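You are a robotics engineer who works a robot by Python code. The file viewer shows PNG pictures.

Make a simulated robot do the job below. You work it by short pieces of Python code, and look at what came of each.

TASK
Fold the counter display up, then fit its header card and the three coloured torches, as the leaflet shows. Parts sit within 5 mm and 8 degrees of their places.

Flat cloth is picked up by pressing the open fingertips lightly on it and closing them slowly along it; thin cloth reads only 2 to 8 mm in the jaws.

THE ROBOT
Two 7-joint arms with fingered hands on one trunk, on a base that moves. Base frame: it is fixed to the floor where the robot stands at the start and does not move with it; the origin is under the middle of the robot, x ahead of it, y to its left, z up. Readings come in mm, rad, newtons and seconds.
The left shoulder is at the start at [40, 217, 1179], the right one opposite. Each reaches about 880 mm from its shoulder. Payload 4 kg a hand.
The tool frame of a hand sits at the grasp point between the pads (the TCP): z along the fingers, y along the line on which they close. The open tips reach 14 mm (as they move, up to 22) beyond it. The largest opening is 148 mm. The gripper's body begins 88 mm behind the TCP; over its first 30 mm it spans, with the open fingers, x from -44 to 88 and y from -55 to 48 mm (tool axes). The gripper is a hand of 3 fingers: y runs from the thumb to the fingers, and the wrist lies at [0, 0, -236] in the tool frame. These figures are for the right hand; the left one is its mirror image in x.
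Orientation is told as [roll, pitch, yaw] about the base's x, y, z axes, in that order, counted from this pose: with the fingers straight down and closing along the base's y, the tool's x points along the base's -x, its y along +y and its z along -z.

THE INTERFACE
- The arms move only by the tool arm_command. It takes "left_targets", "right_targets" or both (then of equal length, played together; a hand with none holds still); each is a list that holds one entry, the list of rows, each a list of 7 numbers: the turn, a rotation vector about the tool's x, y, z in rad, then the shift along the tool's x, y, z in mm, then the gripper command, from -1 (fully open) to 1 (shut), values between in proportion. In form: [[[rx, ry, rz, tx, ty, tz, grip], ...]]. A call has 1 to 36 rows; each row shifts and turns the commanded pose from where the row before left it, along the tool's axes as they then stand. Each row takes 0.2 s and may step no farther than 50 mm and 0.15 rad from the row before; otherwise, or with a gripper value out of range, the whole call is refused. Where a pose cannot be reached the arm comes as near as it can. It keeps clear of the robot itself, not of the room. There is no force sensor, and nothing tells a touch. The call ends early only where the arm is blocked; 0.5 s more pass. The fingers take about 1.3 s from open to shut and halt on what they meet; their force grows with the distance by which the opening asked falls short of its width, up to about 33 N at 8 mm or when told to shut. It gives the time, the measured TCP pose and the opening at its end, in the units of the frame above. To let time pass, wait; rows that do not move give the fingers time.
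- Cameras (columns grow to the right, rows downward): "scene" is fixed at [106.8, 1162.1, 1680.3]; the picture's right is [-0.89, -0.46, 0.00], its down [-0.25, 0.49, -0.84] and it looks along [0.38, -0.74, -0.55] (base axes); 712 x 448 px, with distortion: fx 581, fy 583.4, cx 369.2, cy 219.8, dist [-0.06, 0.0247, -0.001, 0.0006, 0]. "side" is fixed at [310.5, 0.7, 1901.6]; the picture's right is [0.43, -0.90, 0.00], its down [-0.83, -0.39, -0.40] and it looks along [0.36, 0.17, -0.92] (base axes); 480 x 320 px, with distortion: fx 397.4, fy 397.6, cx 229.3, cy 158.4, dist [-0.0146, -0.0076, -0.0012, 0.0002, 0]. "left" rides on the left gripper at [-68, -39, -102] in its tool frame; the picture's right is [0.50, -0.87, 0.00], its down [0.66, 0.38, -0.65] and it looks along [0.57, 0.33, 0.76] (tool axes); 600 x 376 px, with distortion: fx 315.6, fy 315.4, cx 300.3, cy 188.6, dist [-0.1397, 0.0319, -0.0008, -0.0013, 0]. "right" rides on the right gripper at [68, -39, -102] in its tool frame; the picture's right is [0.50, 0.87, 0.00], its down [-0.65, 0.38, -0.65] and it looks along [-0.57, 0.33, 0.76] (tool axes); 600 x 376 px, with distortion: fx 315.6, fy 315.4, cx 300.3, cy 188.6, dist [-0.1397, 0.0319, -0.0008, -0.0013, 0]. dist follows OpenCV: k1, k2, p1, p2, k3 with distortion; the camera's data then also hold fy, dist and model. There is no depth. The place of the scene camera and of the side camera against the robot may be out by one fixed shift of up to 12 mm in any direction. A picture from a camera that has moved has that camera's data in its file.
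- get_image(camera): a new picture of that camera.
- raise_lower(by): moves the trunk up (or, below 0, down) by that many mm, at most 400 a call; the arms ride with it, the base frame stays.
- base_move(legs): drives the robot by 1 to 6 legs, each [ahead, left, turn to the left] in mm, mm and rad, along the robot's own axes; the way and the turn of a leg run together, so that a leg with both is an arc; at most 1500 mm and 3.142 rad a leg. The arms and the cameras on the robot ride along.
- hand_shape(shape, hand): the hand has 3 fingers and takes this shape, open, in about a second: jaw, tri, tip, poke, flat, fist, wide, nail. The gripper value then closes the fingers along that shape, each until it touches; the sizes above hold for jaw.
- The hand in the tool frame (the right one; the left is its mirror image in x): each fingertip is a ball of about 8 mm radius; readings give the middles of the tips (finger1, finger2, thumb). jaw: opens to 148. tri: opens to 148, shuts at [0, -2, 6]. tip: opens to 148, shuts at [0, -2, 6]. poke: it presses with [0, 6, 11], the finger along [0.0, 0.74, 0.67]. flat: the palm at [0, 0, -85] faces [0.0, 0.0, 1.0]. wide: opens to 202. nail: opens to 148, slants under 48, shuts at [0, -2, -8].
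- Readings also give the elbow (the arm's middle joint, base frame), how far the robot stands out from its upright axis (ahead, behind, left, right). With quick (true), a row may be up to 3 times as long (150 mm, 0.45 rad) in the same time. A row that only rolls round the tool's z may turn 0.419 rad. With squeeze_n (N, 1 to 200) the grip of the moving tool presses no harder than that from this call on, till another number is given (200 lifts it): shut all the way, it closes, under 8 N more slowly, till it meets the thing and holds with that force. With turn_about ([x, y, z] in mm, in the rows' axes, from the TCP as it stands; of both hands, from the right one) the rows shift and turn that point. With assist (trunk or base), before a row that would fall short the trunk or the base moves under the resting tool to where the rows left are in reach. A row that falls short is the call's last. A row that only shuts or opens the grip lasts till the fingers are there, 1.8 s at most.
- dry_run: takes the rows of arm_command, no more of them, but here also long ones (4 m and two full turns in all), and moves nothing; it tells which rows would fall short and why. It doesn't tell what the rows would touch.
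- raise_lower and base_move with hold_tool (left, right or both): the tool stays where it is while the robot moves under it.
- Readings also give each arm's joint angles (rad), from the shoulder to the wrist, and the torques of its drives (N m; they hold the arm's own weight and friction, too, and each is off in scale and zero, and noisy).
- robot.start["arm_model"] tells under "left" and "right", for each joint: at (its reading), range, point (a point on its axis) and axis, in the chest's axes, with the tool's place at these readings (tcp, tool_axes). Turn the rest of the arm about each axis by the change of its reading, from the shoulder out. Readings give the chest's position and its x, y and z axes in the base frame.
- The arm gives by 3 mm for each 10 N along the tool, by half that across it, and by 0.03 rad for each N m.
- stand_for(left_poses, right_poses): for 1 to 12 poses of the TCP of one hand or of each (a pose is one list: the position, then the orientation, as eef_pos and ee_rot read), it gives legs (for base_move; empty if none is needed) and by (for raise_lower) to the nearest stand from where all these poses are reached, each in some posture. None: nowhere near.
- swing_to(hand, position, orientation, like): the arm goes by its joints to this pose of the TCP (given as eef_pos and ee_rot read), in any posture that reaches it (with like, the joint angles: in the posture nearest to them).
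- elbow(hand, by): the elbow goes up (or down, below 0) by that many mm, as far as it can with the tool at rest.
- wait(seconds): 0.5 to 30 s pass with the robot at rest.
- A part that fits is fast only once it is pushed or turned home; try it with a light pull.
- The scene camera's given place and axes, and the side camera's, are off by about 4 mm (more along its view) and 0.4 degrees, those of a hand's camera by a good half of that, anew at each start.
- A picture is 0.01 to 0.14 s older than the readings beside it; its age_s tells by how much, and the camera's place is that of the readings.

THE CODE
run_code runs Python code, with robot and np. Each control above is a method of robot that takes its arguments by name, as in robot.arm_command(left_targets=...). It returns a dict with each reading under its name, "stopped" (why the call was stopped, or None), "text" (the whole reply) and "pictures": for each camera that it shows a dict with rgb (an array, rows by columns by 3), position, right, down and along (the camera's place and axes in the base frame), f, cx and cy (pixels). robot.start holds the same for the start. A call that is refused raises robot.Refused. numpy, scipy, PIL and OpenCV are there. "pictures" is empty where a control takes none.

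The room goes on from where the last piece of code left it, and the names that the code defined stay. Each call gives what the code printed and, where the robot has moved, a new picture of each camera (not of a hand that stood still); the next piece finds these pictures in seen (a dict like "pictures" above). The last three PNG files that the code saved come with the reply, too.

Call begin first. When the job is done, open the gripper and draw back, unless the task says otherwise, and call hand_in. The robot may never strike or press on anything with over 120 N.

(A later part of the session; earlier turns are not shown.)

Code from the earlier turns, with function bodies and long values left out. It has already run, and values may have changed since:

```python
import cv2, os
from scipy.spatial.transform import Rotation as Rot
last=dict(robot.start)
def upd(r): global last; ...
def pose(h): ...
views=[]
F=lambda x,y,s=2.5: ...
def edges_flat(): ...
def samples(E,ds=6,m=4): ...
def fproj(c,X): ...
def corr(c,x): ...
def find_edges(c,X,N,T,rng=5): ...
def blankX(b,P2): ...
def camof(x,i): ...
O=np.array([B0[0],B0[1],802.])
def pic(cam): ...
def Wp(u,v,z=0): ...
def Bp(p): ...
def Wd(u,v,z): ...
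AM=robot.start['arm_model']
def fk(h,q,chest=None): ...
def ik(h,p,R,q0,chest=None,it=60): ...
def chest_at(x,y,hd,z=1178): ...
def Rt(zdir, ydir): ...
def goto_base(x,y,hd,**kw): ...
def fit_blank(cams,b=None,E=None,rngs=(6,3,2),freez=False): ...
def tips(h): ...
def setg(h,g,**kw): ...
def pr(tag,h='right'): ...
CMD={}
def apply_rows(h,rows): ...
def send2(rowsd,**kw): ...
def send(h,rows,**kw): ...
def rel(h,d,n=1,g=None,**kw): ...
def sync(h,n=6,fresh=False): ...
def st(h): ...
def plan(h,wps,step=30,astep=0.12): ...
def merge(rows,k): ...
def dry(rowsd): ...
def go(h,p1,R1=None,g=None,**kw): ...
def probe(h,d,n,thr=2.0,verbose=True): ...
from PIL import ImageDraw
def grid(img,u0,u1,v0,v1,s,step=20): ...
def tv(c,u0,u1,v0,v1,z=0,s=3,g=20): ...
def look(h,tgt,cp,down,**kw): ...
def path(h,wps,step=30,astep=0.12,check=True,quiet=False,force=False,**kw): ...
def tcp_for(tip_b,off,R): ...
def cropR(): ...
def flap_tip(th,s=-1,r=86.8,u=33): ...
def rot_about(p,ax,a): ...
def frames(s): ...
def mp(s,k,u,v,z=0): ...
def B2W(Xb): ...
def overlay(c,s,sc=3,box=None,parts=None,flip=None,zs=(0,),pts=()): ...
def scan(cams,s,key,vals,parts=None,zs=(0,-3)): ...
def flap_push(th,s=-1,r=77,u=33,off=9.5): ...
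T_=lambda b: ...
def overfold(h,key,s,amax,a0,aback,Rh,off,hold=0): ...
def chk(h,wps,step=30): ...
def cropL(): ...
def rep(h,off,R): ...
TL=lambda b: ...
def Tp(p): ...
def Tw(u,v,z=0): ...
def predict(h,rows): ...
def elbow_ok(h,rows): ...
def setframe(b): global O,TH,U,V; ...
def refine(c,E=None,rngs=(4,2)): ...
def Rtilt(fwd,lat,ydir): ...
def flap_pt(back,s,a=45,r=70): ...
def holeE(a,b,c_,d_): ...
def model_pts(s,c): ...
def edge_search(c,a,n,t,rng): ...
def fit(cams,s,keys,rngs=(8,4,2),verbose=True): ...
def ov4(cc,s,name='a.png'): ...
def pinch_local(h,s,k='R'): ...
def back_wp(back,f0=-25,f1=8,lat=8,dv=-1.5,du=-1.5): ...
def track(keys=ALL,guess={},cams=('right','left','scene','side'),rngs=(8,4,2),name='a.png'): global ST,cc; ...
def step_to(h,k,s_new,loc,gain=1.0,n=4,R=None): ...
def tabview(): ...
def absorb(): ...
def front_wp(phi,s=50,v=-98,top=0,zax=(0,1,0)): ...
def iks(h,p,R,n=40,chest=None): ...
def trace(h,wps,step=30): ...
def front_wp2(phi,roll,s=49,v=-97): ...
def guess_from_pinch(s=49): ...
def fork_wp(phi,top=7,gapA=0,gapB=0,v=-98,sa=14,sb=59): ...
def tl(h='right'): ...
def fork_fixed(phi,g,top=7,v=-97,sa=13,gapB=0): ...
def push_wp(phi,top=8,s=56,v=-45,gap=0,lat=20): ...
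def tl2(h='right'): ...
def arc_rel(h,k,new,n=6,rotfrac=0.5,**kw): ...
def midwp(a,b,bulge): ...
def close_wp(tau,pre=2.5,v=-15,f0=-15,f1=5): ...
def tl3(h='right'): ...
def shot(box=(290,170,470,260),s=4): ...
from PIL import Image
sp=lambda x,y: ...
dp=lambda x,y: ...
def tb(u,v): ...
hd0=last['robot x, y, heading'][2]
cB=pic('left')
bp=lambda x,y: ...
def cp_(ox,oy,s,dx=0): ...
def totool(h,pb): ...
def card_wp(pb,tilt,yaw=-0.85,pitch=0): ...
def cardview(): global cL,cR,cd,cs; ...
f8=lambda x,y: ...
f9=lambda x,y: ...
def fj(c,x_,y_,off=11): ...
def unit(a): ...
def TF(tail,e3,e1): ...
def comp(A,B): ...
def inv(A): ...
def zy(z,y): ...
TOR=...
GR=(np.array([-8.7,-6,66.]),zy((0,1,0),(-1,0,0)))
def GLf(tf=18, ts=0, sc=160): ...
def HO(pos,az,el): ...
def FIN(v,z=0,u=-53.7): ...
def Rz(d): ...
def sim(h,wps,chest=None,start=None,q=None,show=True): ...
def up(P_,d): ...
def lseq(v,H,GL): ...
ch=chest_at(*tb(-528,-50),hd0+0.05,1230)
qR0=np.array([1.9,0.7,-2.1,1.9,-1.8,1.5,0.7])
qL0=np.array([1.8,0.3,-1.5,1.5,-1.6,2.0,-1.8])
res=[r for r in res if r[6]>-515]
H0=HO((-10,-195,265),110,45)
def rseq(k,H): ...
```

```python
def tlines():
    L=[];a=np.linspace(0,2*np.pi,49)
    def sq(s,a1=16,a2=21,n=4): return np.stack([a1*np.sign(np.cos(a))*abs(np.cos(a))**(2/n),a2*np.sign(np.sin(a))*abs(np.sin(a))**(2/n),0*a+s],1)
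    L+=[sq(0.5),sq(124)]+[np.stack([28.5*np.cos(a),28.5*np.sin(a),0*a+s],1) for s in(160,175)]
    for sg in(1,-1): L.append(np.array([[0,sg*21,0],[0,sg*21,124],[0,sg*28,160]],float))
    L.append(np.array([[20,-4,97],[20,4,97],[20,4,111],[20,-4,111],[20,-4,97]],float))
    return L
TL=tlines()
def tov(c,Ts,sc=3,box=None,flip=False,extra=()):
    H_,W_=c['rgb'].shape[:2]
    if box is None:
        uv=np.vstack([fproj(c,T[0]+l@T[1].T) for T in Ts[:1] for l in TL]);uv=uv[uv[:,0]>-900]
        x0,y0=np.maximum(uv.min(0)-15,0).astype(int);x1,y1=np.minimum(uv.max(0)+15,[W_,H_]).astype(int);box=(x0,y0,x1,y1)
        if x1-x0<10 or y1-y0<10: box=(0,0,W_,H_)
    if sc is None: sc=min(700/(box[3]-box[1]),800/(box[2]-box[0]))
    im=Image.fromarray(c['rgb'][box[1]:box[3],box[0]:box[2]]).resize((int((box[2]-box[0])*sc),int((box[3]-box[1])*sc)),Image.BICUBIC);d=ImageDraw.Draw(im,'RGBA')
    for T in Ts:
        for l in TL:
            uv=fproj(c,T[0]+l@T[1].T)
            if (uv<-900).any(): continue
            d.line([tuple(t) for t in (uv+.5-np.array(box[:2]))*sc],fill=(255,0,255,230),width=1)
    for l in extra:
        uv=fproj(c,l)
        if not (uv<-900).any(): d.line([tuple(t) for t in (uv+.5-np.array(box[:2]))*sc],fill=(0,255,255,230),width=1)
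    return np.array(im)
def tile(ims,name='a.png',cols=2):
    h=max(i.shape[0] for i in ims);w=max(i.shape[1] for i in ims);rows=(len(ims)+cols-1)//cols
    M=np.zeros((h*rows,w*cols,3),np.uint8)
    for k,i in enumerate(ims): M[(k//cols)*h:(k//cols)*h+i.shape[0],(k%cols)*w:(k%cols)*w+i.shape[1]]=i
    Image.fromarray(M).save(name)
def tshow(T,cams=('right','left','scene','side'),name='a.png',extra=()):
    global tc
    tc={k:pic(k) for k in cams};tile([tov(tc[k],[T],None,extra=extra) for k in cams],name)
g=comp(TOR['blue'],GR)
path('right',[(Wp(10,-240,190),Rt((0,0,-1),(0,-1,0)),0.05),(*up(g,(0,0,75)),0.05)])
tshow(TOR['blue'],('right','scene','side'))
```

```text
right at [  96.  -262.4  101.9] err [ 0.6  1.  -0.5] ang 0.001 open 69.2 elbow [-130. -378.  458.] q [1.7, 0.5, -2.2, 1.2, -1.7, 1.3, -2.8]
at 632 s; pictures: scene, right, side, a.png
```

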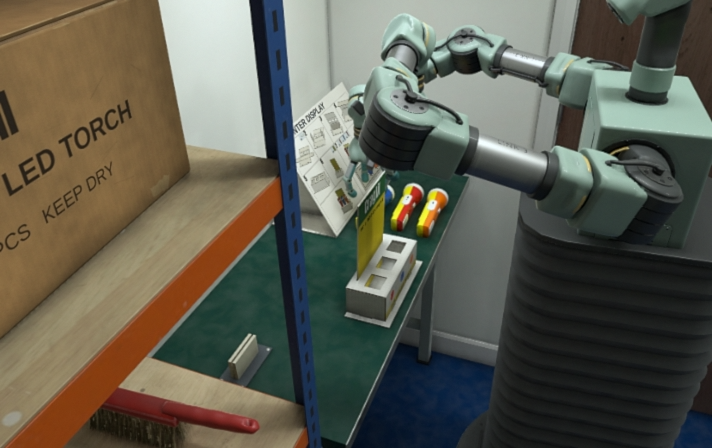

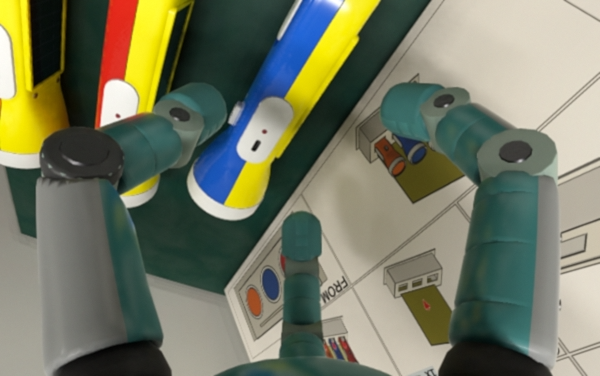

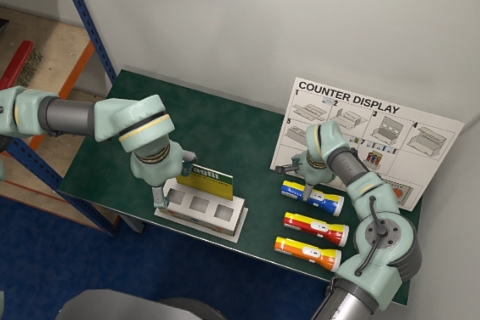

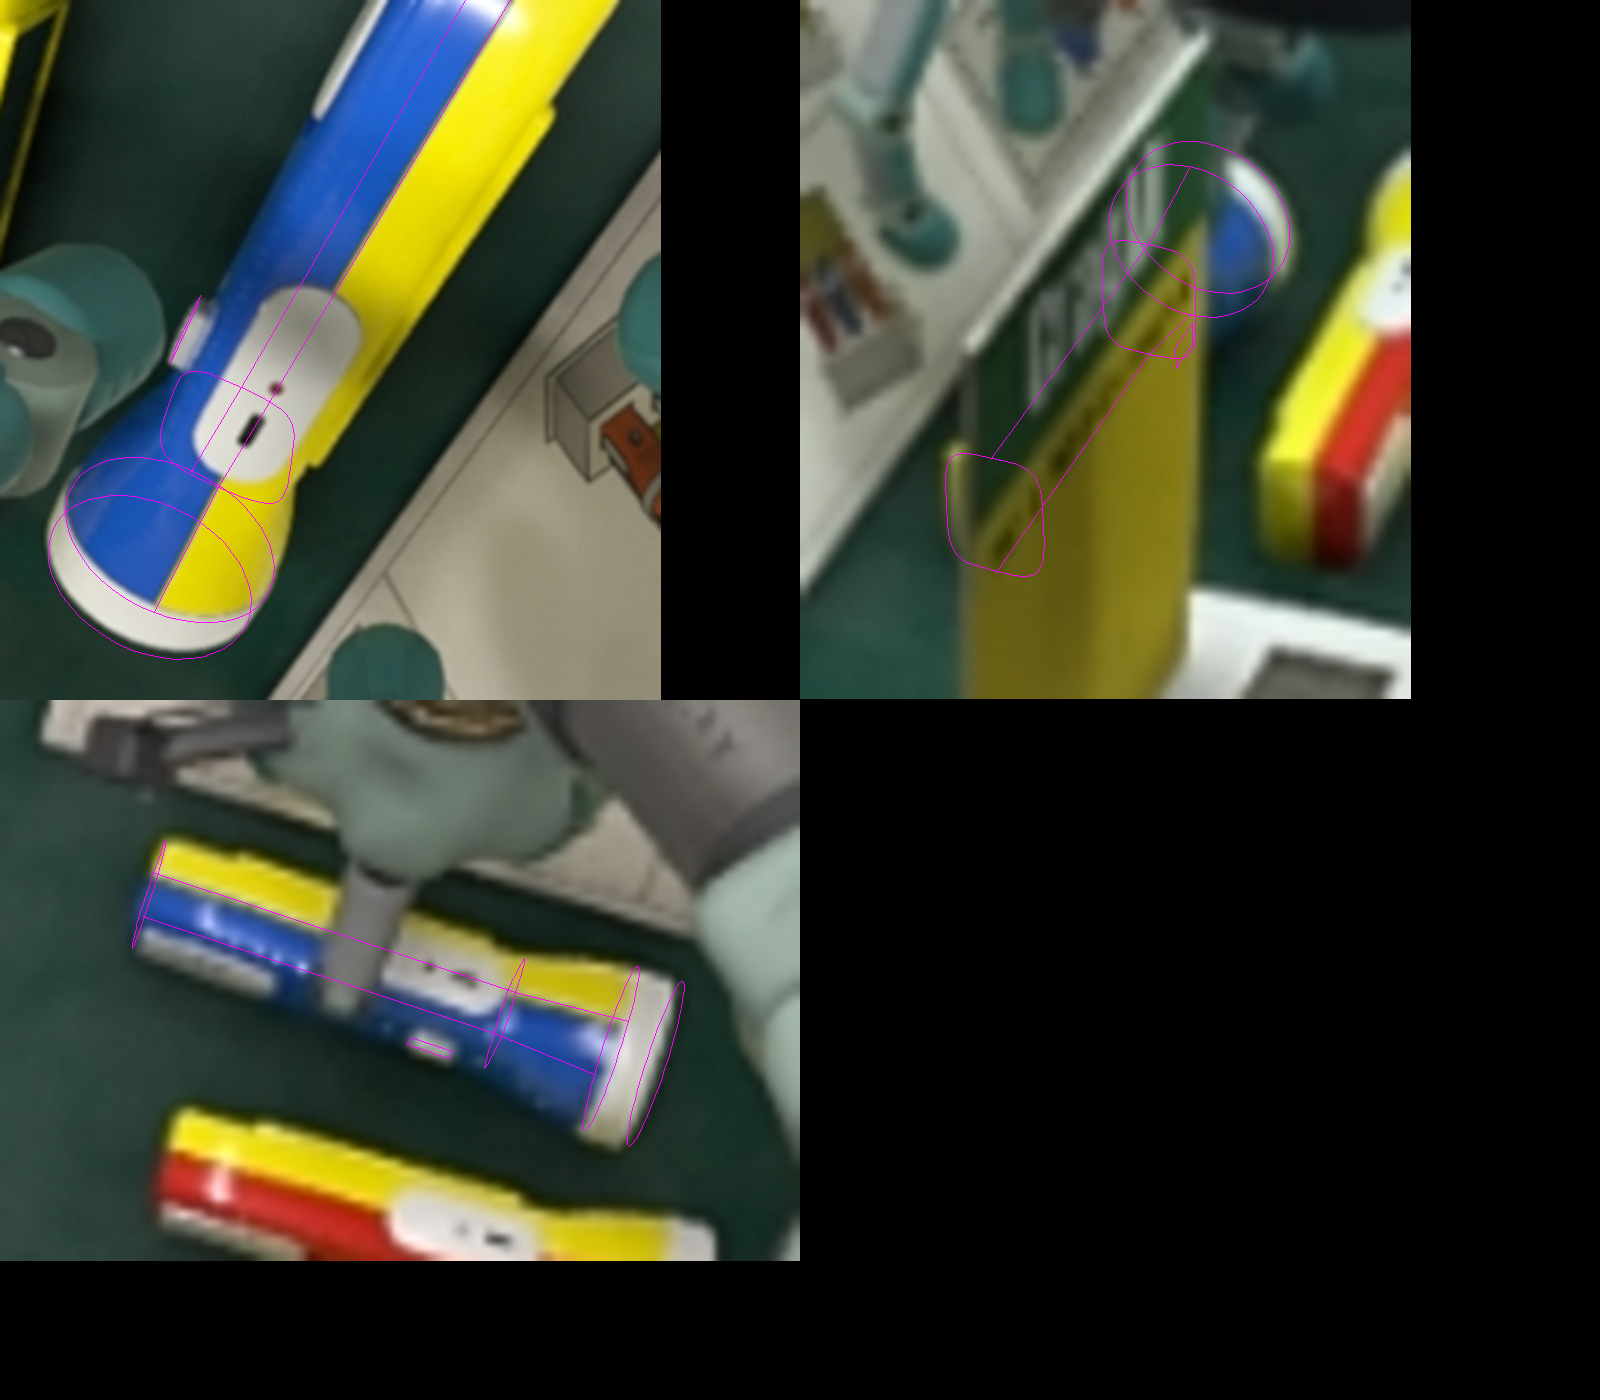

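```python
for l in TL:
    l[:,2]=np.where(abs(l[:,2]-160)<.1,158,np.where(abs(l[:,2]-175)<.1,172.5,l[:,2]))
path('right',[up(g,(2,0,30))],step=10)
c1=pic('right')
path('right',[up(g,(2,0,0))],step=5);print(last['right_fingertips'],last['right_joint torques'])
c2=pic('right')
tile([tov(c,[TOR['blue']],1.6,(50,0,550,376)) for c in (c1,c2)])
```

```text
right at [  98.  -261.9   56.1] err [ 0.7  1.5 -1.3] ang 0.002 open 69.2 elbow [-127. -371.  423.] q [1.6, 0.5, -2.2, 1.1, -1.7, 1.3, -2.8]
right at [  99.1 -262.7   27.1] err [ 1.7  0.6 -0.3] ang 0.001 open 69.2 elbow [-124. -364.  404.] q [1.5, 0.5, -2.2, 1.1, -1.7, 1.2, -2.8]
[[37.8, 22.0, 5.8], [-36.6, 21.4, 5.4], [-0.4, -42.8, 5.5]] [20.31, 0.13, 3.45, -2.42, 0.18, -0.02, 0.04]
at 636 s; pictures: scene, right, side, a.png
```

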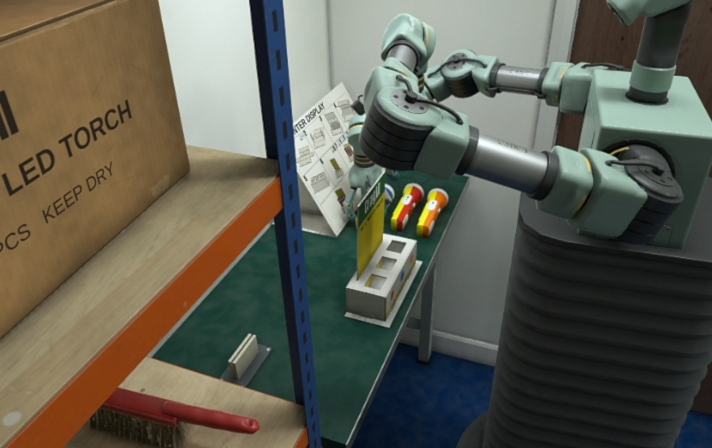

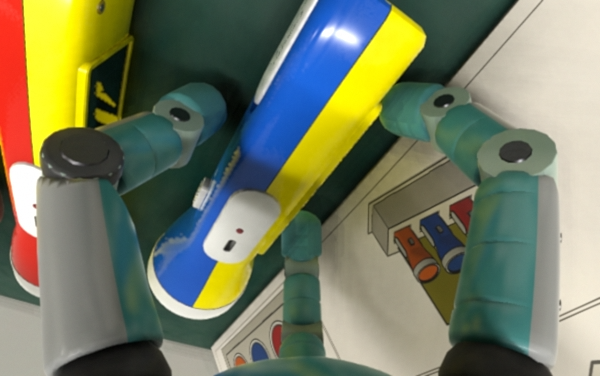

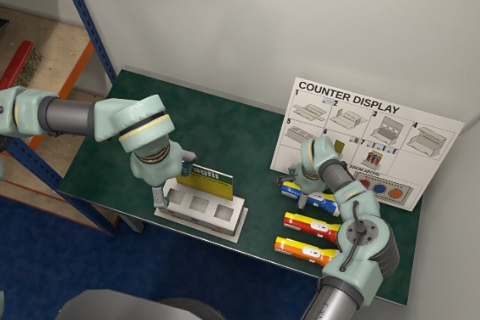

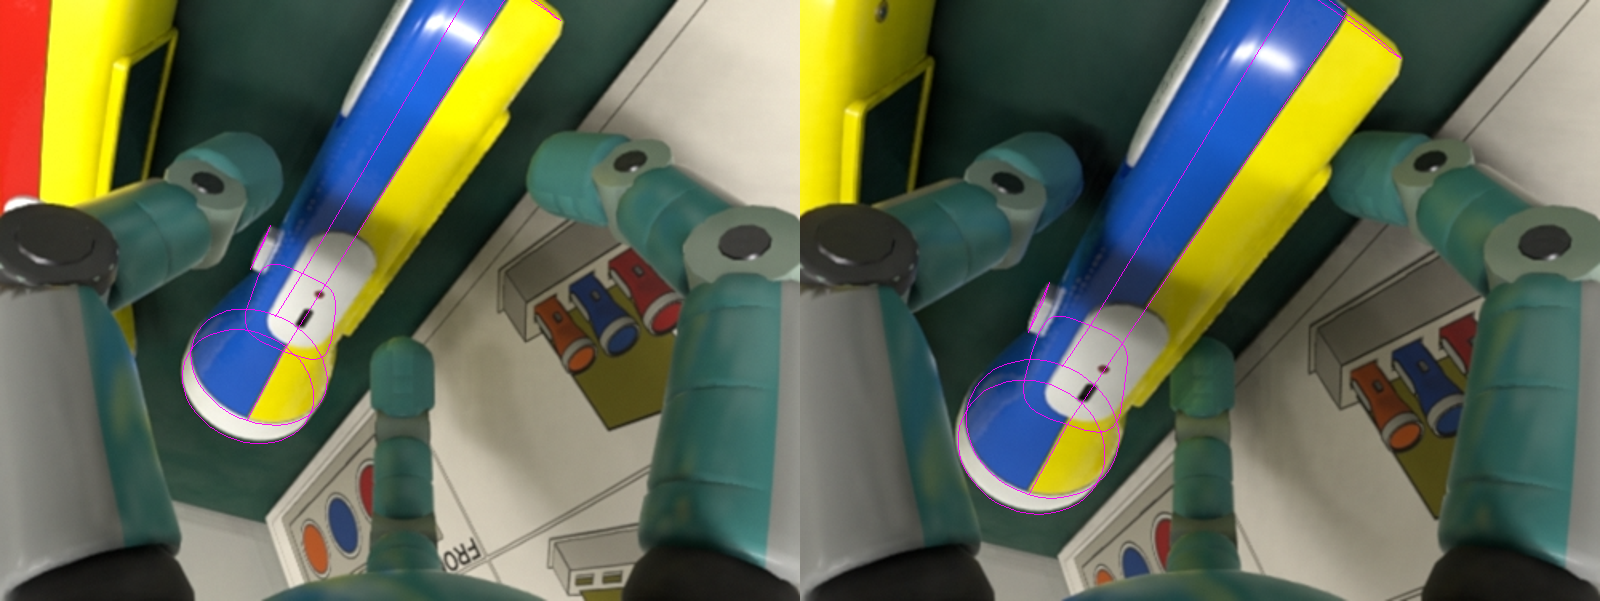

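```python
path('right',[(*up(g,(-0.5,0,0)),0.3)],step=1,quiet=True)
setg('right',1,squeeze_n=200);upd(robot.wait(seconds=0.5));st('right');print(last['right_fingertips'],last['right_joint torques'])
c1=pic('right');P1=pose('right')
rel('right',(-3,0,25),5);st('right');print(last['right_fingertips'],last['right_joint torques'])
c2=pic('right');P2=pose('right')
tile([tov(c,[comp(P_,inv(GR))],1.6,(50,0,550,376)) for c,P_ in ((c1,P1),(c2,P2))])
```

```text
right at [  95.8 -264.7   27.4] err [ 1.  -1.3 -0. ] ang 0.001 open 39.7 elbow [-126. -368.  406.] q [1.5, 0.5, -2.2, 1.1, -1.7, 1.2, -2.8]
[[4.3, 10.7, -0.3], [-7.1, 11.5, -0.7], [-0.1, -32.9, 5.1]] [20.98, 0.76, 3.92, -1.99, 0.19, 0.04, 0.08]
right at [  94.3 -263.4   51.7] err [ 2.4 -0.  -0.7] ang 0.003 open 38.5 elbow [-125. -376.  424.] q [1.6, 0.5, -2.2, 1.1, -1.7, 1.3, -2.8]
[[3.7, 9.2, 0.7], [-7.7, 8.8, 0.8], [0.5, -34.1, 4.8]] [21.14, -0.79, 4.66, -2.72, 0.2, 0.09, 0.01]
at 641 s; pictures: scene, right, side, a.png
```

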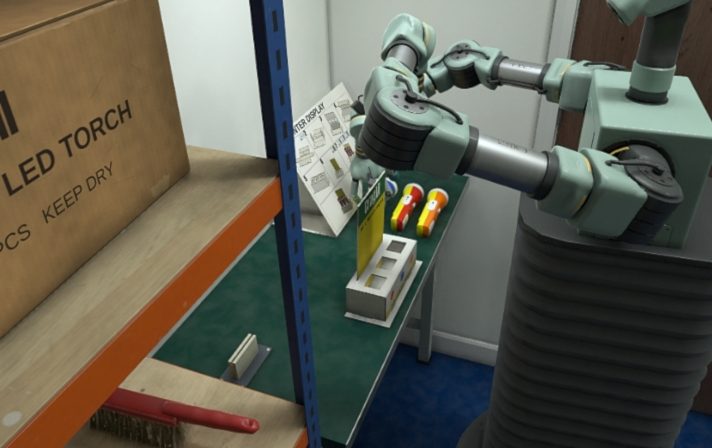

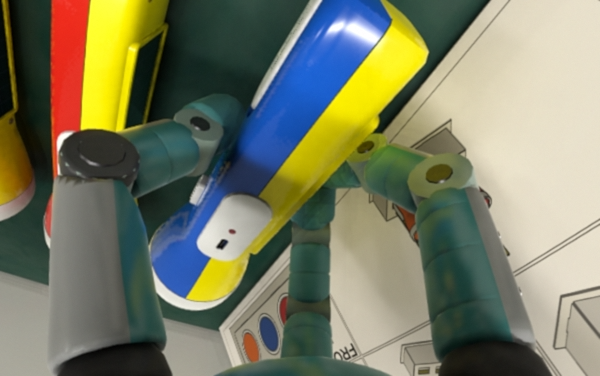

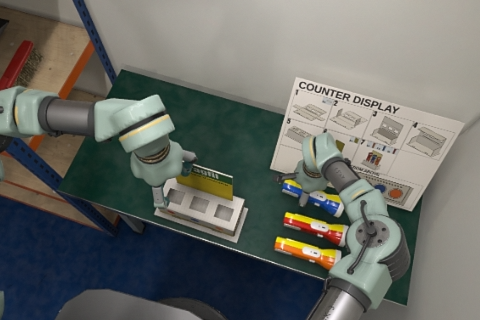

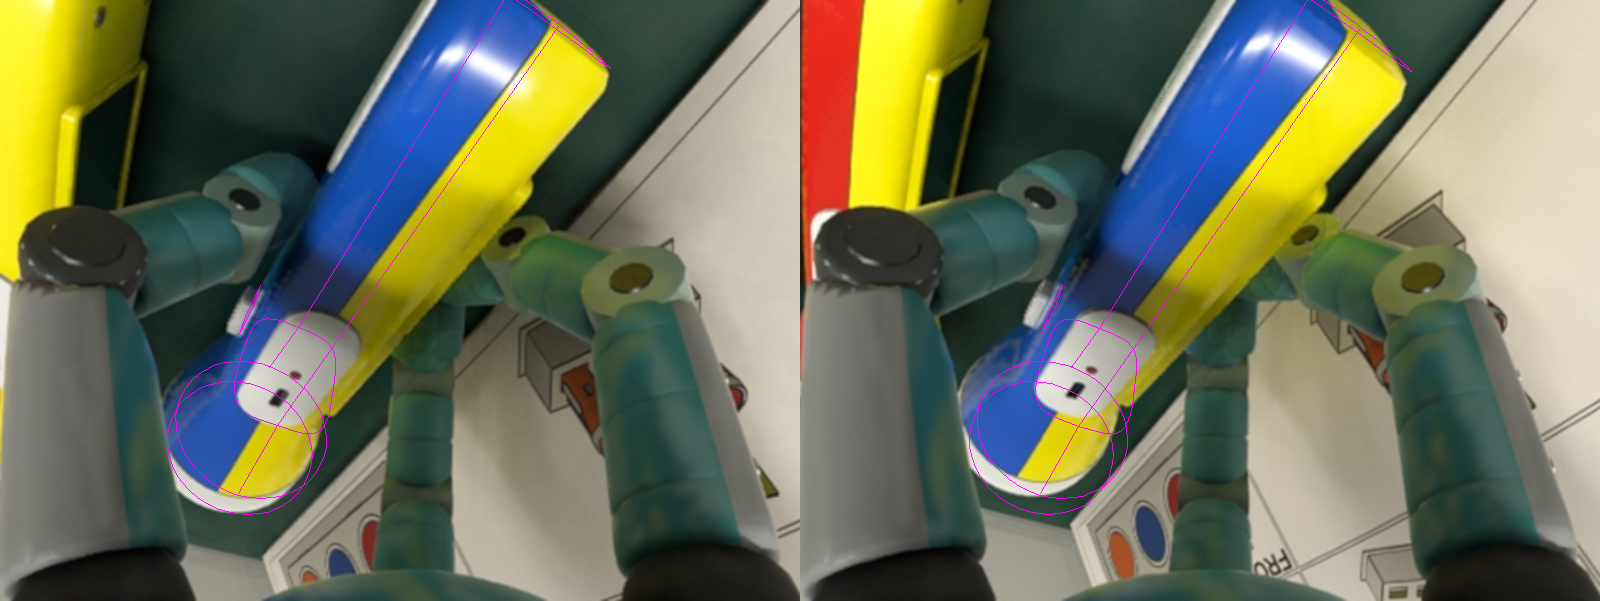

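```python
rel('right',(3,0,-24.5),6)
setg('right',0.4);setg('right',0.05)
rel('right',(1,0,0))
c1=pic('right');st('right')
tile([tov(c1,[TOR['blue']],2.4,(50,0,550,376))],cols=1)
```

```text
right at [  96.7 -264.    27.7] err [ 0.9 -0.6 -0.2] ang 0.003 open 70.1 elbow [-124. -366.  405.] q [1.5, 0.5, -2.2, 1.1, -1.7, 1.2, -2.8]
at 645 s; pictures: scene, right, side, a.png
```

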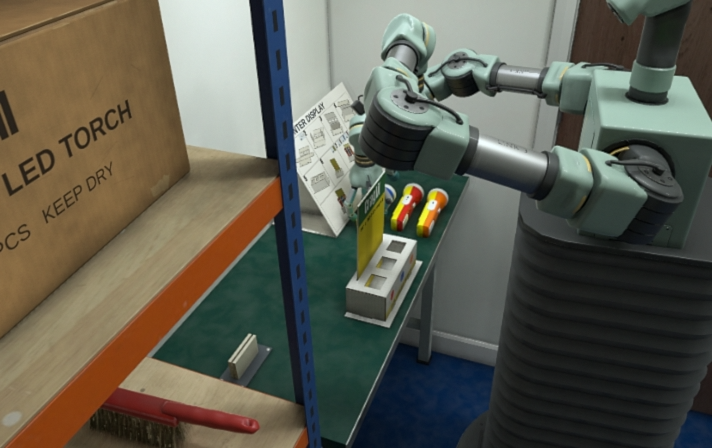

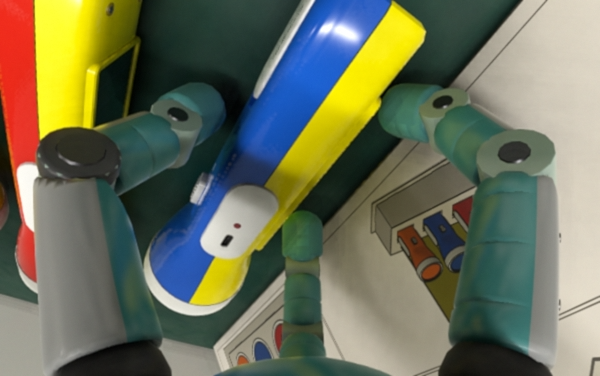

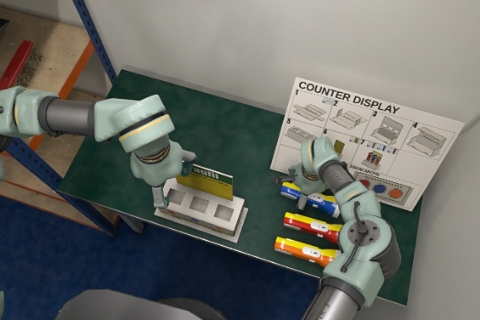

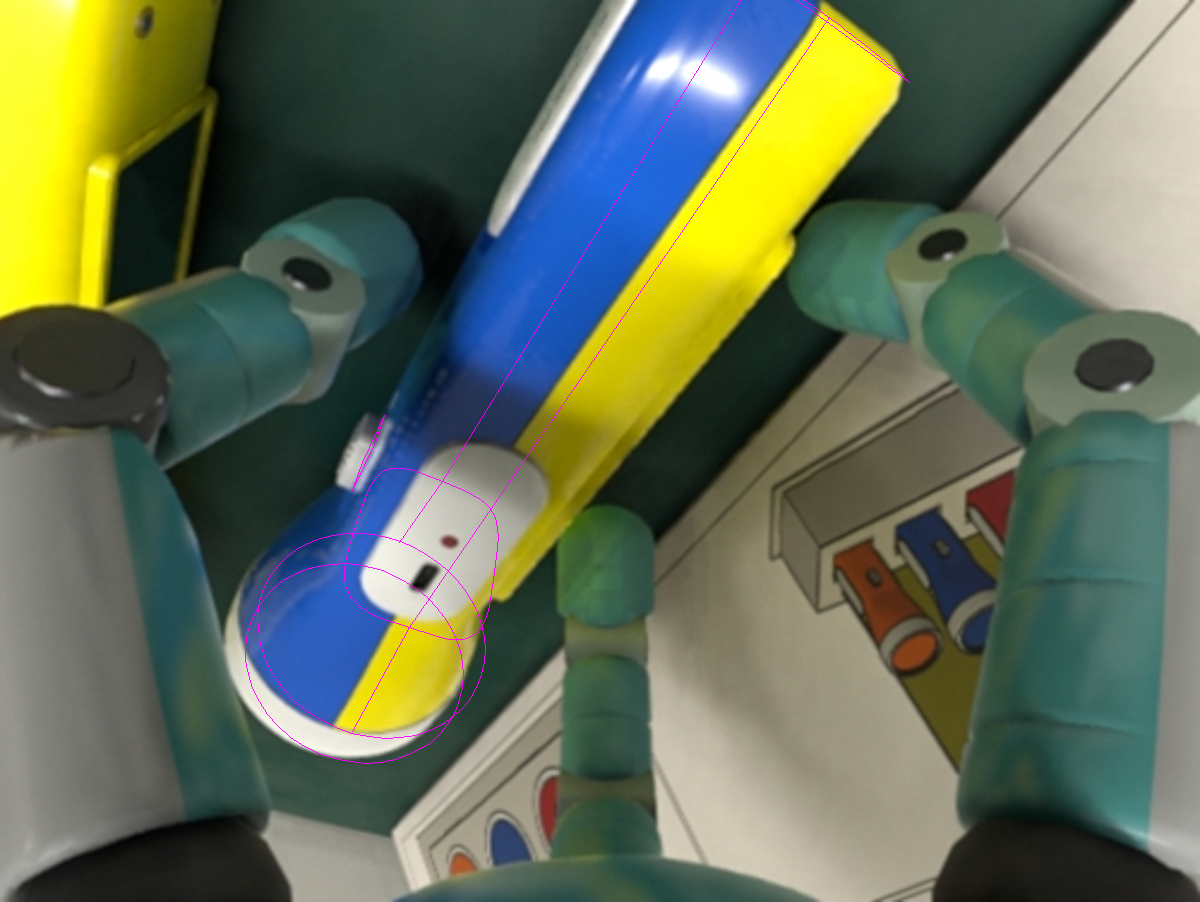

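```python
from scipy.optimize import least_squares
from scipy.ndimage import map_coordinates
TP=dict(a1=16.,a2=21.,n=3.2,s1=124.,s2=158.,L=172.5,r=28.3)
def tsurf(th,s,P_=None):
    P_=P_ or TP;c_,s_=np.cos(th),np.sin(th);n=P_['n']
    rb=(abs(c_/P_['a1'])**n+abs(s_/P_['a2'])**n)**(-1/n);w=np.clip((s-P_['s1'])/(P_['s2']-P_['s1']),0,1);w=np.sin(w*np.pi/2)*.5+w*.5
    r=rb*(1-w)+P_['r']*w;return np.stack([r*c_,r*s_,s+0*th],-1)
def tnorm(th,s):
    n=np.cross(tsurf(th+1e-3,s)-tsurf(th-1e-3,s),tsurf(th,s+.1)-tsurf(th,s-.1));return n/np.linalg.norm(n,axis=-1,keepdims=True)
def score(c,col):
    f=cv2.GaussianBlur(c['rgb'].astype(np.float32),(0,0),0.6);R_,G_,B_=f[...,0],f[...,1],f[...,2];S=R_+G_+B_+30
    Y=np.clip((np.minimum(R_,G_)-B_-np.maximum(R_-G_-.15*R_,0)*1.5)/S/0.3,0,1)
    C={'blue':(B_-np.maximum(R_,G_*.9))/S/0.2,'red':(R_-np.maximum(G_,B_))/S/0.35,'orange':(R_-G_-.12*R_)/S/0.18}[col]
    W=np.clip(f.min(2)/160,0,1)
    return dict(Y=Y,C=np.clip(C,0,1),W=W)
def tfeat(c,T):
    o=T[1].T@(c['position']-T[0]);F=[];th=np.linspace(-np.pi,np.pi,361)
    for s in list(np.arange(6,122,4.))+list(np.arange(134,156,4.))+[161,164,167]:
        X=tsurf(th,s);d=((X-o)*tnorm(th,s)).sum(1)
        for i in np.where(d[:-1]*d[1:]<0)[0]:
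            t=th[i]
            if s<124 and ((abs(t)>2.3 and 20<s<116) or (abs(t)<0.75 and (s<52 or 94<s<114))): continue
            F.append((t,s,'W' if s>158 else('C' if np.cos(t)>0 else 'Y'),tnorm(np.array(t),s),1))
    vis=lambda t,s,m=.15: -unit(tsurf(np.array(t),s)-o)@tnorm(np.array(t),s)>m
    for t in(np.pi/2,-np.pi/2):
        for s in list(np.arange(4,70,4.))+list(np.arange(130,156,4.)):
            if vis(t,s): F.append((t,s,'Y',np.array([1.,0,0]),2));
    for t in np.linspace(-np.pi,np.pi,40,endpoint=False)+.07:
        if vis(t,157,.1): F.append((t,158.,'C' if np.cos(t)>0 else 'Y',np.array([0,0,1.]),3))
        if vis(t,165,.1)!=(o[2]>172.5): F.append((t,171.8,'W',np.array([0,0,1.]) if o[2]<172.5 else np.array([np.cos(t),np.sin(t),0]),4))
        if vis(t,5,.1)!=(o[2]<0) and abs(np.cos(t))>.05: F.append((t,0.7,'C' if np.cos(t)>0 else 'Y',np.array([0,0,-1.]) if o[2]>0 else np.array([np.cos(t),np.sin(t),0]),5))
    return F
def tfit(cs_,T,col,rngs=(10,6,3,2),prior=(30,.3),verbose=True,name='a.png',extra=()):
    S=[score(c,col) for c in cs_];T0=T
    for rg in rngs:
        M=[]
        for c,sc in zip(cs_,S):
            m=[];r_=rg*(1 if c['name'] in('left','right') else .5)+.6
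            for t,s,cl,out,ty in tfeat(c,T):
                X=tsurf(np.array(t),s);tg=(tsurf(np.array(t),s+1)-X) if ty<3 else (tsurf(np.array(t+.02),s)-X)
                uv=fproj(c,T[0]+np.array([X,X+unit(tg),X+out])@T[1].T)
                if (uv<3).any() or uv[0,0]>c['rgb'].shape[1]-4 or uv[0,1]>c['rgb'].shape[0]-4: continue
                d=uv[1]-uv[0];n=unit([-d[1],d[0]]);n*=np.sign(n@(uv[2]-uv[0]))
                k=np.arange(-r_-1.5,r_+1.51,.5);q=uv[0]+k[:,None]*n;v=map_coordinates(sc[cl],[q[:,1],q[:,0]],order=1,mode='nearest')
                gr=v[:-6]-v[6:];i=gr.argmax()
                if gr[i]<.4: continue
                w=v[i:i+7];dw=np.maximum(w[:-1]-w[1:],0);kk=(dw*(k[i:i+6]+.25)).sum()/dw.sum()
                m.append((X,uv[0]+kk*n,n))
            M.append([np.array(a) for a in zip(*m)] if m else None)
        def mk(x): return T[0]+x[:3]-(Rot.from_rotvec(x[3:]).as_matrix()-np.eye(3))@T[1][:,2]*90,Rot.from_rotvec(x[3:]).as_matrix()@T[1]
        def res(x):
            Tn=mk(x);r=[((fproj(c,Tn[0]+m[0]@Tn[1].T)-m[1])*m[2]).sum(1) for c,m in zip(cs_,M) if m]
            return np.concatenate(r+[(Tn[0]-T0[0])/prior[0],Rot.from_matrix(Tn[1]@T0[1].T).as_rotvec()/prior[1]])
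        o=least_squares(res,np.zeros(6),loss='cauchy',f_scale=max(1,rg/3),x_scale=[1,1,1,.01,.01,.01]);T=mk(o.x)
    if verbose: print('n',[len(m[0]) if m else 0 for m in M],'med res %.2f'%np.median(abs(o.fun)),tstr(T))
    if name: tile([tov(c,[T],None,extra=extra) for c in cs_],name)
    return T
def tstr(T): return 'tail %s head %s e1 %s'%(Bp(T[0]).round(1),Bp(T[0]+T[1][:,2]*172.5).round(1),Bp(T[1][:,0]+O).round(3))
for k in ('orange','red'): print(k,tstr(TOR[k]));tfit([views[8],views[9]],TOR[k],k,name=None)
cs=pic('scene');cd=pic('side')
print(tstr(TOR['blue']));Tb=tfit([c1,cd],TOR['blue'],'blue')
```

```text
orange tail [ -73.7 -226.    18.7] head [ -68.9 -398.2   26.8] e1 [-1.   -0.03  0.  ]
n [94, 104] med res 0.56 tail [ -75.  -224.4   18.2] head [ -69.1 -396.5   26.9] e1 [-1.   -0.03  0.04]
red tail [  -0.8 -229.5   18.5] head [   4.9 -401.7   26.6] e1 [-1.   -0.03  0.  ]
n [98, 110] med res 0.64 tail [  -0.5 -228.4   17.2] head [   3.7 -400.5   27.5] e1 [-1.   -0.02  0.04]
tail [  88.7 -197.5   18.3] head [  83.4 -369.7   26.4] e1 [-1.    0.03 -0.  ]
n [80, 97] med res 0.64 tail [  86.  -195.1   21.7] head [  78.  -367.3   27.4] e1 [-1.    0.05  0.03]
at 645 s; pictures: a.png
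```

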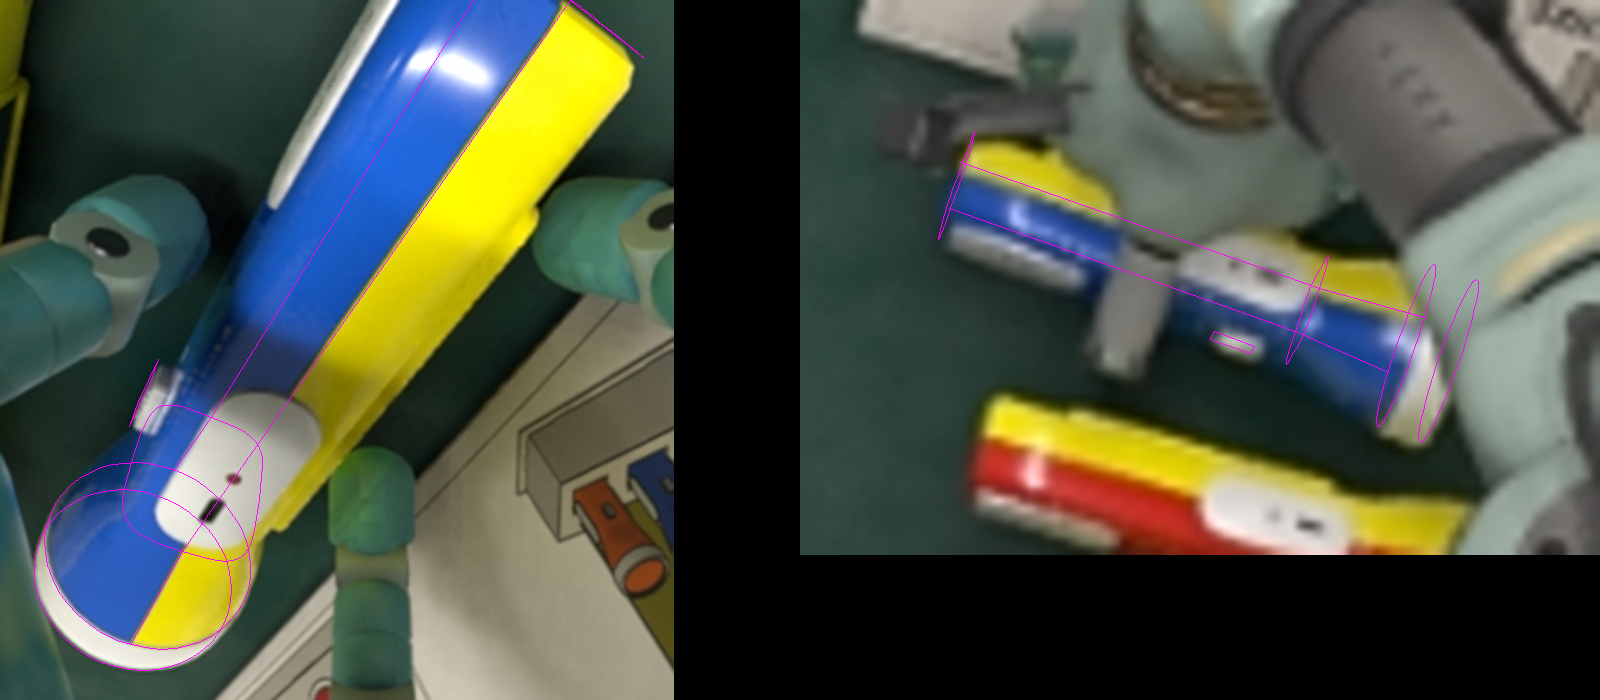

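```python
def tmatch(c,sc,T,rg):
    m=[];r_=rg*(1 if c['name'] in('left','right') else .5)+.6
    for t,s,cl,out,ty in tfeat(c,T):
        X=tsurf(np.array(t),s);tg=(tsurf(np.array(t),s+1)-X) if ty<3 else (tsurf(np.array(t+.02),s)-X)
        uv=fproj(c,T[0]+np.array([X,X+unit(tg),X+out])@T[1].T)
        if (uv<3).any() or uv[0,0]>c['rgb'].shape[1]-4 or uv[0,1]>c['rgb'].shape[0]-4: continue
        d=uv[1]-uv[0];n=unit([-d[1],d[0]]);n*=np.sign(n@(uv[2]-uv[0]))
        k=np.arange(-r_-1.5,r_+1.51,.5);q=uv[0]+k[:,None]*n;v=map_coordinates(sc[cl],[q[:,1],q[:,0]],order=1,mode='nearest')
        gr=v[:-6]-v[6:];i=gr.argmax()
        if gr[i]<.4: continue
        w=v[i:i+7];dw=np.maximum(w[:-1]-w[1:],0);kk=(dw*(k[i:i+6]+.25)).sum()/dw.sum()
        m.append((t,s,ty,kk*np.linalg.norm(T[0]+T[1]@X-c['position'])/c['f'],cl))
    return m
for k in ('orange','red'):
    T=tfit([views[8],views[9]],TOR[k],k,name=None)
    for c in (views[8],views[9]):
        m=tmatch(c,score(c,k),T,3);G={}
        for t,s,ty,e,cl in m: G.setdefault((ty,cl,'b' if s<124 else 'c' if s<158 else 'r'),[]).append(e)
        print({kk:(len(v),round(float(np.median(v)),1)) for kk,v in G.items()})
tile([tov(c,[T],None) for c in (views[8],views[9])],cols=1)
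```

```text
n [94, 104] med res 0.56 tail [ -75.  -224.4   18.2] head [ -69.1 -396.5   26.9] e1 [-1.   -0.03  0.04]
{(1, 'Y', 'b'): (5, 3.1), (1, 'C', 'b'): (13, 0.4), (1, 'C', 'c'): (6, 0.3), (1, 'Y', 'c'): (6, 3.5), (1, 'W', 'r'): (5, 0.3), (2, 'Y', 'b'): (10, -0.0), (2, 'Y', 'c'): (5, 0.3), (3, 'Y', 'r'): (9, 0.3), (4, 'W', 'r'): (18, 0.6), (5, 'Y', 'b'): (6, 1.2), (3, 'C', 'r'): (9, -0.5), (5, 'C', 'b'): (6, -0.0)}
{(1, 'C', 'b'): (19, 0.7), (1, 'Y', 'c'): (6, 2.6), (1, 'C', 'c'): (6, 0.9), (1, 'W', 'r'): (4, 1.9), (2, 'Y', 'b'): (17, -0.1), (2, 'Y', 'c'): (7, 0.5), (3, 'Y', 'r'): (5, 0.2), (4, 'W', 'r'): (17, 0.2), (5, 'Y', 'b'): (4, 0.5), (3, 'C', 'r'): (13, -0.6), (5, 'C', 'b'): (8, -0.6)}
n [98, 110] med res 0.64 tail [  -0.5 -228.4   17.2] head [   3.7 -400.5   27.5] e1 [-1.   -0.02  0.04]
{(1, 'Y', 'b'): (5, 3.2), (1, 'C', 'b'): (13, -0.1), (1, 'Y', 'c'): (6, 3.4), (1, 'C', 'c'): (6, 0.4), (1, 'W', 'r'): (3, 1.8), (2, 'Y', 'b'): (12, 0.1), (2, 'Y', 'c'): (7, 0.2), (3, 'Y', 'r'): (7, 0.3), (4, 'W', 'r'): (18, 0.5), (5, 'Y', 'b'): (5, 1.3), (3, 'C', 'r'): (11, -0.6), (5, 'C', 'b'): (9, 0.4)}
{(1, 'C', 'b'): (26, 1.1), (1, 'Y', 'c'): (6, 1.7), (1, 'C', 'c'): (6, 0.9), (1, 'W', 'r'): (3, 1.6), (2, 'Y', 'b'): (17, -0.3), (2, 'Y', 'c'): (7, 0.7), (3, 'Y', 'r'): (4, -0.1), (4, 'W', 'r'): (12, 0.6), (5, 'Y', 'b'): (3, 0.8), (3, 'C', 'r'): (14, -0.3), (5, 'C', 'b'): (12, -0.4)}
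at 645 s; pictures: a.png
```

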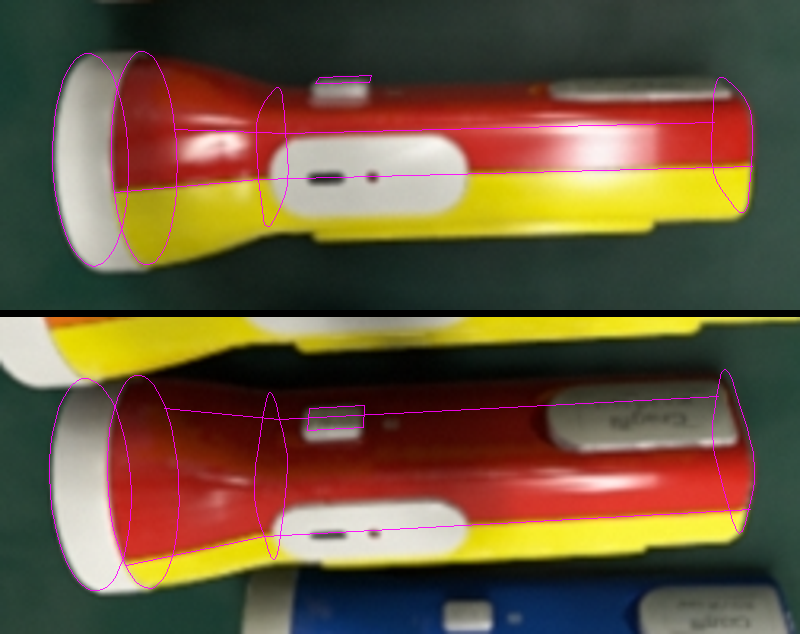

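```python
def tmatch(c,sc,T,rg):
    m=[];r_=rg*(1 if c['name'] in('left','right') else .5)+.6;im=c['rgb'].astype(np.float32)
    for t,s,cl,out,ty in tfeat(c,T):
        X=tsurf(np.array(t),s);tg=(tsurf(np.array(t),s+1)-X) if ty<3 else (tsurf(np.array(t+.02),s)-X)
        uv=fproj(c,T[0]+np.array([X,X+unit(tg),X+out])@T[1].T)
        if (uv<3).any() or uv[0,0]>c['rgb'].shape[1]-4 or uv[0,1]>c['rgb'].shape[0]-4: continue
        d=uv[1]-uv[0];n=unit([-d[1],d[0]]);n*=np.sign(n@(uv[2]-uv[0]))
        k=np.arange(-r_-1.5,r_+1.51,.5);q=uv[0]+k[:,None]*n;v=map_coordinates(sc[cl],[q[:,1],q[:,0]],order=1,mode='nearest')
        gr=v[:-6]-v[6:];i=gr.argmax()
        if gr[i]<.4: continue
        k2=k[i+3]+np.arange(-3,2.6,.5);q=uv[0]+k2[:,None]*n;C=np.stack([map_coordinates(im[...,j],[q[:,1],q[:,0]],order=1,mode='nearest') for j in range(3)],1)
        dc=C[0]-C[-1]
        if np.linalg.norm(dc)<20: continue
        a=np.clip((C-C[-1])@dc/(dc@dc),0,1);kk=k2[0]+.5*(a.sum()-.5)
        m.append((t,s,ty,uv[0]+kk*n,n))
    return [np.array(a) for a in zip(*m)] if m else None
def tmove(T,x): return T[0]+x[:3]-(Rot.from_rotvec(x[3:]).as_matrix()-np.eye(3))@T[1][:,2]*90,Rot.from_rotvec(x[3:]).as_matrix()@T[1]
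def tres(c,m,T,P_=None,s=None): return ((fproj(c,T[0]+tsurf(m[0],m[1] if s is None else s,P_)@T[1].T)-m[3])*m[4]).sum(1)
def tfit(cs_,T,col,rngs=(10,6,3,2),prior=(30,.3),verbose=True,name='a.png',extra=()):
    S=[score(c,col) for c in cs_];T0=T
    for rg in rngs:
        M=[tmatch(c,sc,T,rg) for c,sc in zip(cs_,S)]
        def res(x):
            Tn=tmove(T,x);return np.concatenate([tres(c,m,Tn) for c,m in zip(cs_,M) if m]+[(Tn[0]-T0[0])/prior[0],Rot.from_matrix(Tn[1]@T0[1].T).as_rotvec()/prior[1]])
        o=least_squares(res,np.zeros(6),loss='cauchy',f_scale=max(1,rg/3),x_scale=[1,1,1,.01,.01,.01]);T=tmove(T,o.x)
    if verbose: print('n',[len(m[0]) if m else 0 for m in M],'med res %.2f'%np.median(abs(o.fun)),tstr(T))
    if name: tile([tov(c,[T],None,extra=extra) for c in cs_],name)
    return T
cs_=[views[8],views[9],cB,cs,cd]
for it in range(2):
    Ts={k:tfit(cs_,TOR[k],k,name=None) for k in ('orange','red')}
    MM={k:[tmatch(c,score(c,k),Ts[k],3) for c in cs_] for k in Ts}
    def res(x):
        P_={**TP,'a1':x[12],'a2':x[13],'n':x[14],'r':x[15]};out=[]
        for j,k in enumerate(Ts):
            for c,m in zip(cs_,MM[k]):
                if m: out.append(tres(c,m,tmove(Ts[k],x[6*j:6*j+6]),P_,m[1]+(m[2]==3)*x[16]+(m[2]==4)*x[17]))
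        return np.concatenate(out)
    o=least_squares(res,np.r_[np.zeros(12),TP['a1'],TP['a2'],TP['n'],TP['r'],0,0],loss='cauchy',f_scale=.7,x_scale=[1,1,1,.01,.01,.01]*2+[1]*6)
    print(o.x[12:].round(2),np.median(abs(o.fun)));TP.update(a1=o.x[12],a2=o.x[13],n=min(o.x[14],6),r=o.x[15])
Ts={k:tfit(cs_,TOR[k],k,name=None) for k in ('orange','red')}
Tb=tfit([c1,cd],TOR['blue'],'blue')
```

```text
n [95, 101, 85, 108, 79] med res 0.35 tail [ -73.9 -224.5   17.9] head [ -68.6 -396.6   26.9] e1 [-1.   -0.03  0.02]
n [100, 110, 118, 118, 81] med res 0.39 tail [  -0.3 -228.5   18. ] head [   4.4 -400.7   26.6] e1 [-1.   -0.03  0.02]
[16.35 20.06  5.51 29.05 -0.88 -0.63] 0.29731567204542714
n [96, 114, 99, 124, 82] med res 0.32 tail [ -73.2 -224.2   18.9] head [ -68.1 -396.5   26.1] e1 [-1.   -0.03 -0.  ]
n [104, 121, 114, 114, 99] med res 0.31 tail [   0.6 -228.4   18.9] head [   5.  -400.7   25.7] e1 [-1.   -0.03 -0.01]
[15.74 19.34 11.51 29.04 -1.01 -0.78] 0.34921338904254656
n [95, 114, 109, 124, 98] med res 0.37 tail [ -73.3 -224.1   19.5] head [ -68.2 -396.4   26.1] e1 [-1.   -0.03  0.01]
n [104, 118, 116, 116, 99] med res 0.33 tail [   0.3 -228.2   19.5] head [   4.8 -400.5   25.8] e1 [-1.   -0.03  0.01]
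n [92, 95] med res 0.47 tail [  86.9 -195.8   21.8] head [  78.6 -368.    26.1] e1 [-1.    0.05  0.01]
at 645 s; pictures: a.png
```

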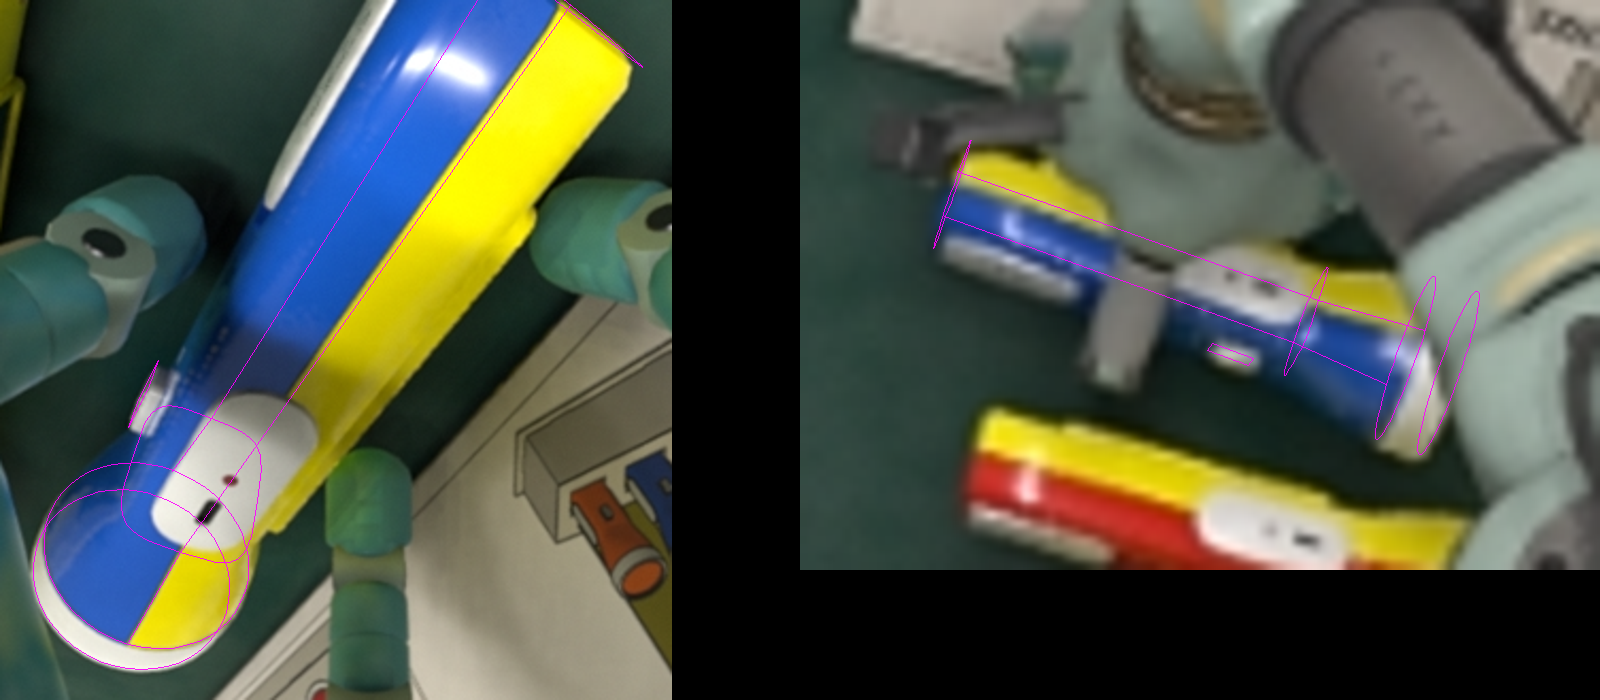

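```python
TP.update(a1=16.2,a2=20.5,n=5,r=29.)
TOR['blue']=TF((86.6,-196,18.5),(-8.2,-172,7.5),(-1,0,0))
TOR['orange']=TF((-73.4,-224.3,18.5),(5.1,-172,7.5),(-1,0,0));TOR['red']=TF((0.3,-228.3,18.5),(4.5,-172,7.5),(-1,0,0))
GR=(np.array([-9.5,-6,72.]),zy((0,1,0),(-1,0,0)))
g=comp(TOR['blue'],GR)
path('right',[up(g,(0.5,0,0))],step=3)
for gg in (0.3,0.45,0.58,0.68):
    setg('right',gg);print(gg,last['right_opening'],last['right_fingertips'])
upd(robot.wait(seconds=0.5))
c1=pic('right');P1=pose('right')
rel('right',(-3,0,25),5);st('right');print(last['right_fingertips'],last['right_joint torques'])
c2=pic('right');P2=pose('right')
tile([tov(c,[comp(P_,inv(GR))],1.6,(50,0,550,376)) for c,P_ in ((c1,P1),(c2,P2))])
```

```text
right at [  94.5 -267.8   26.6] err [ 1.3  0.3 -1. ] ang 0.004 open 70.1 elbow [-129. -372.  405.] q [1.5, 0.5, -2.2, 1.1, -1.7, 1.2, -2.8]
0.3 50.8 [[29.7, 17.1, 5.7], [-30.3, 16.8, 6.0], [-0.2, -34.6, 5.6]]
0.45 39.6 [[12.3, 13.1, 3.0], [-13.5, 12.9, 2.1], [0.2, -32.5, 5.7]]
0.58 35.6 [[6.5, 13.3, 0.8], [-5.8, 14.0, 0.5], [-0.6, -30.8, 5.9]]
0.68 35.6 [[5.8, 12.9, 0.1], [-5.7, 13.3, 0.0], [-0.6, -30.8, 5.9]]
right at [  88.5 -267.4   53.9] err [-1.7  0.6  1.3] ang 0.003 open 35.9 elbow [-125. -379.  425.] q [1.6, 0.5, -2.2, 1.2, -1.7, 1.3, -2.8]
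[[4.8, 12.6, 0.4], [-5.7, 13.3, 0.0], [-0.6, -30.8, 5.9]] [21.03, 0.42, 4.03, -1.94, 0.08, 0.1, 0.1]
at 652 s; pictures: scene, right, side, a.png
```

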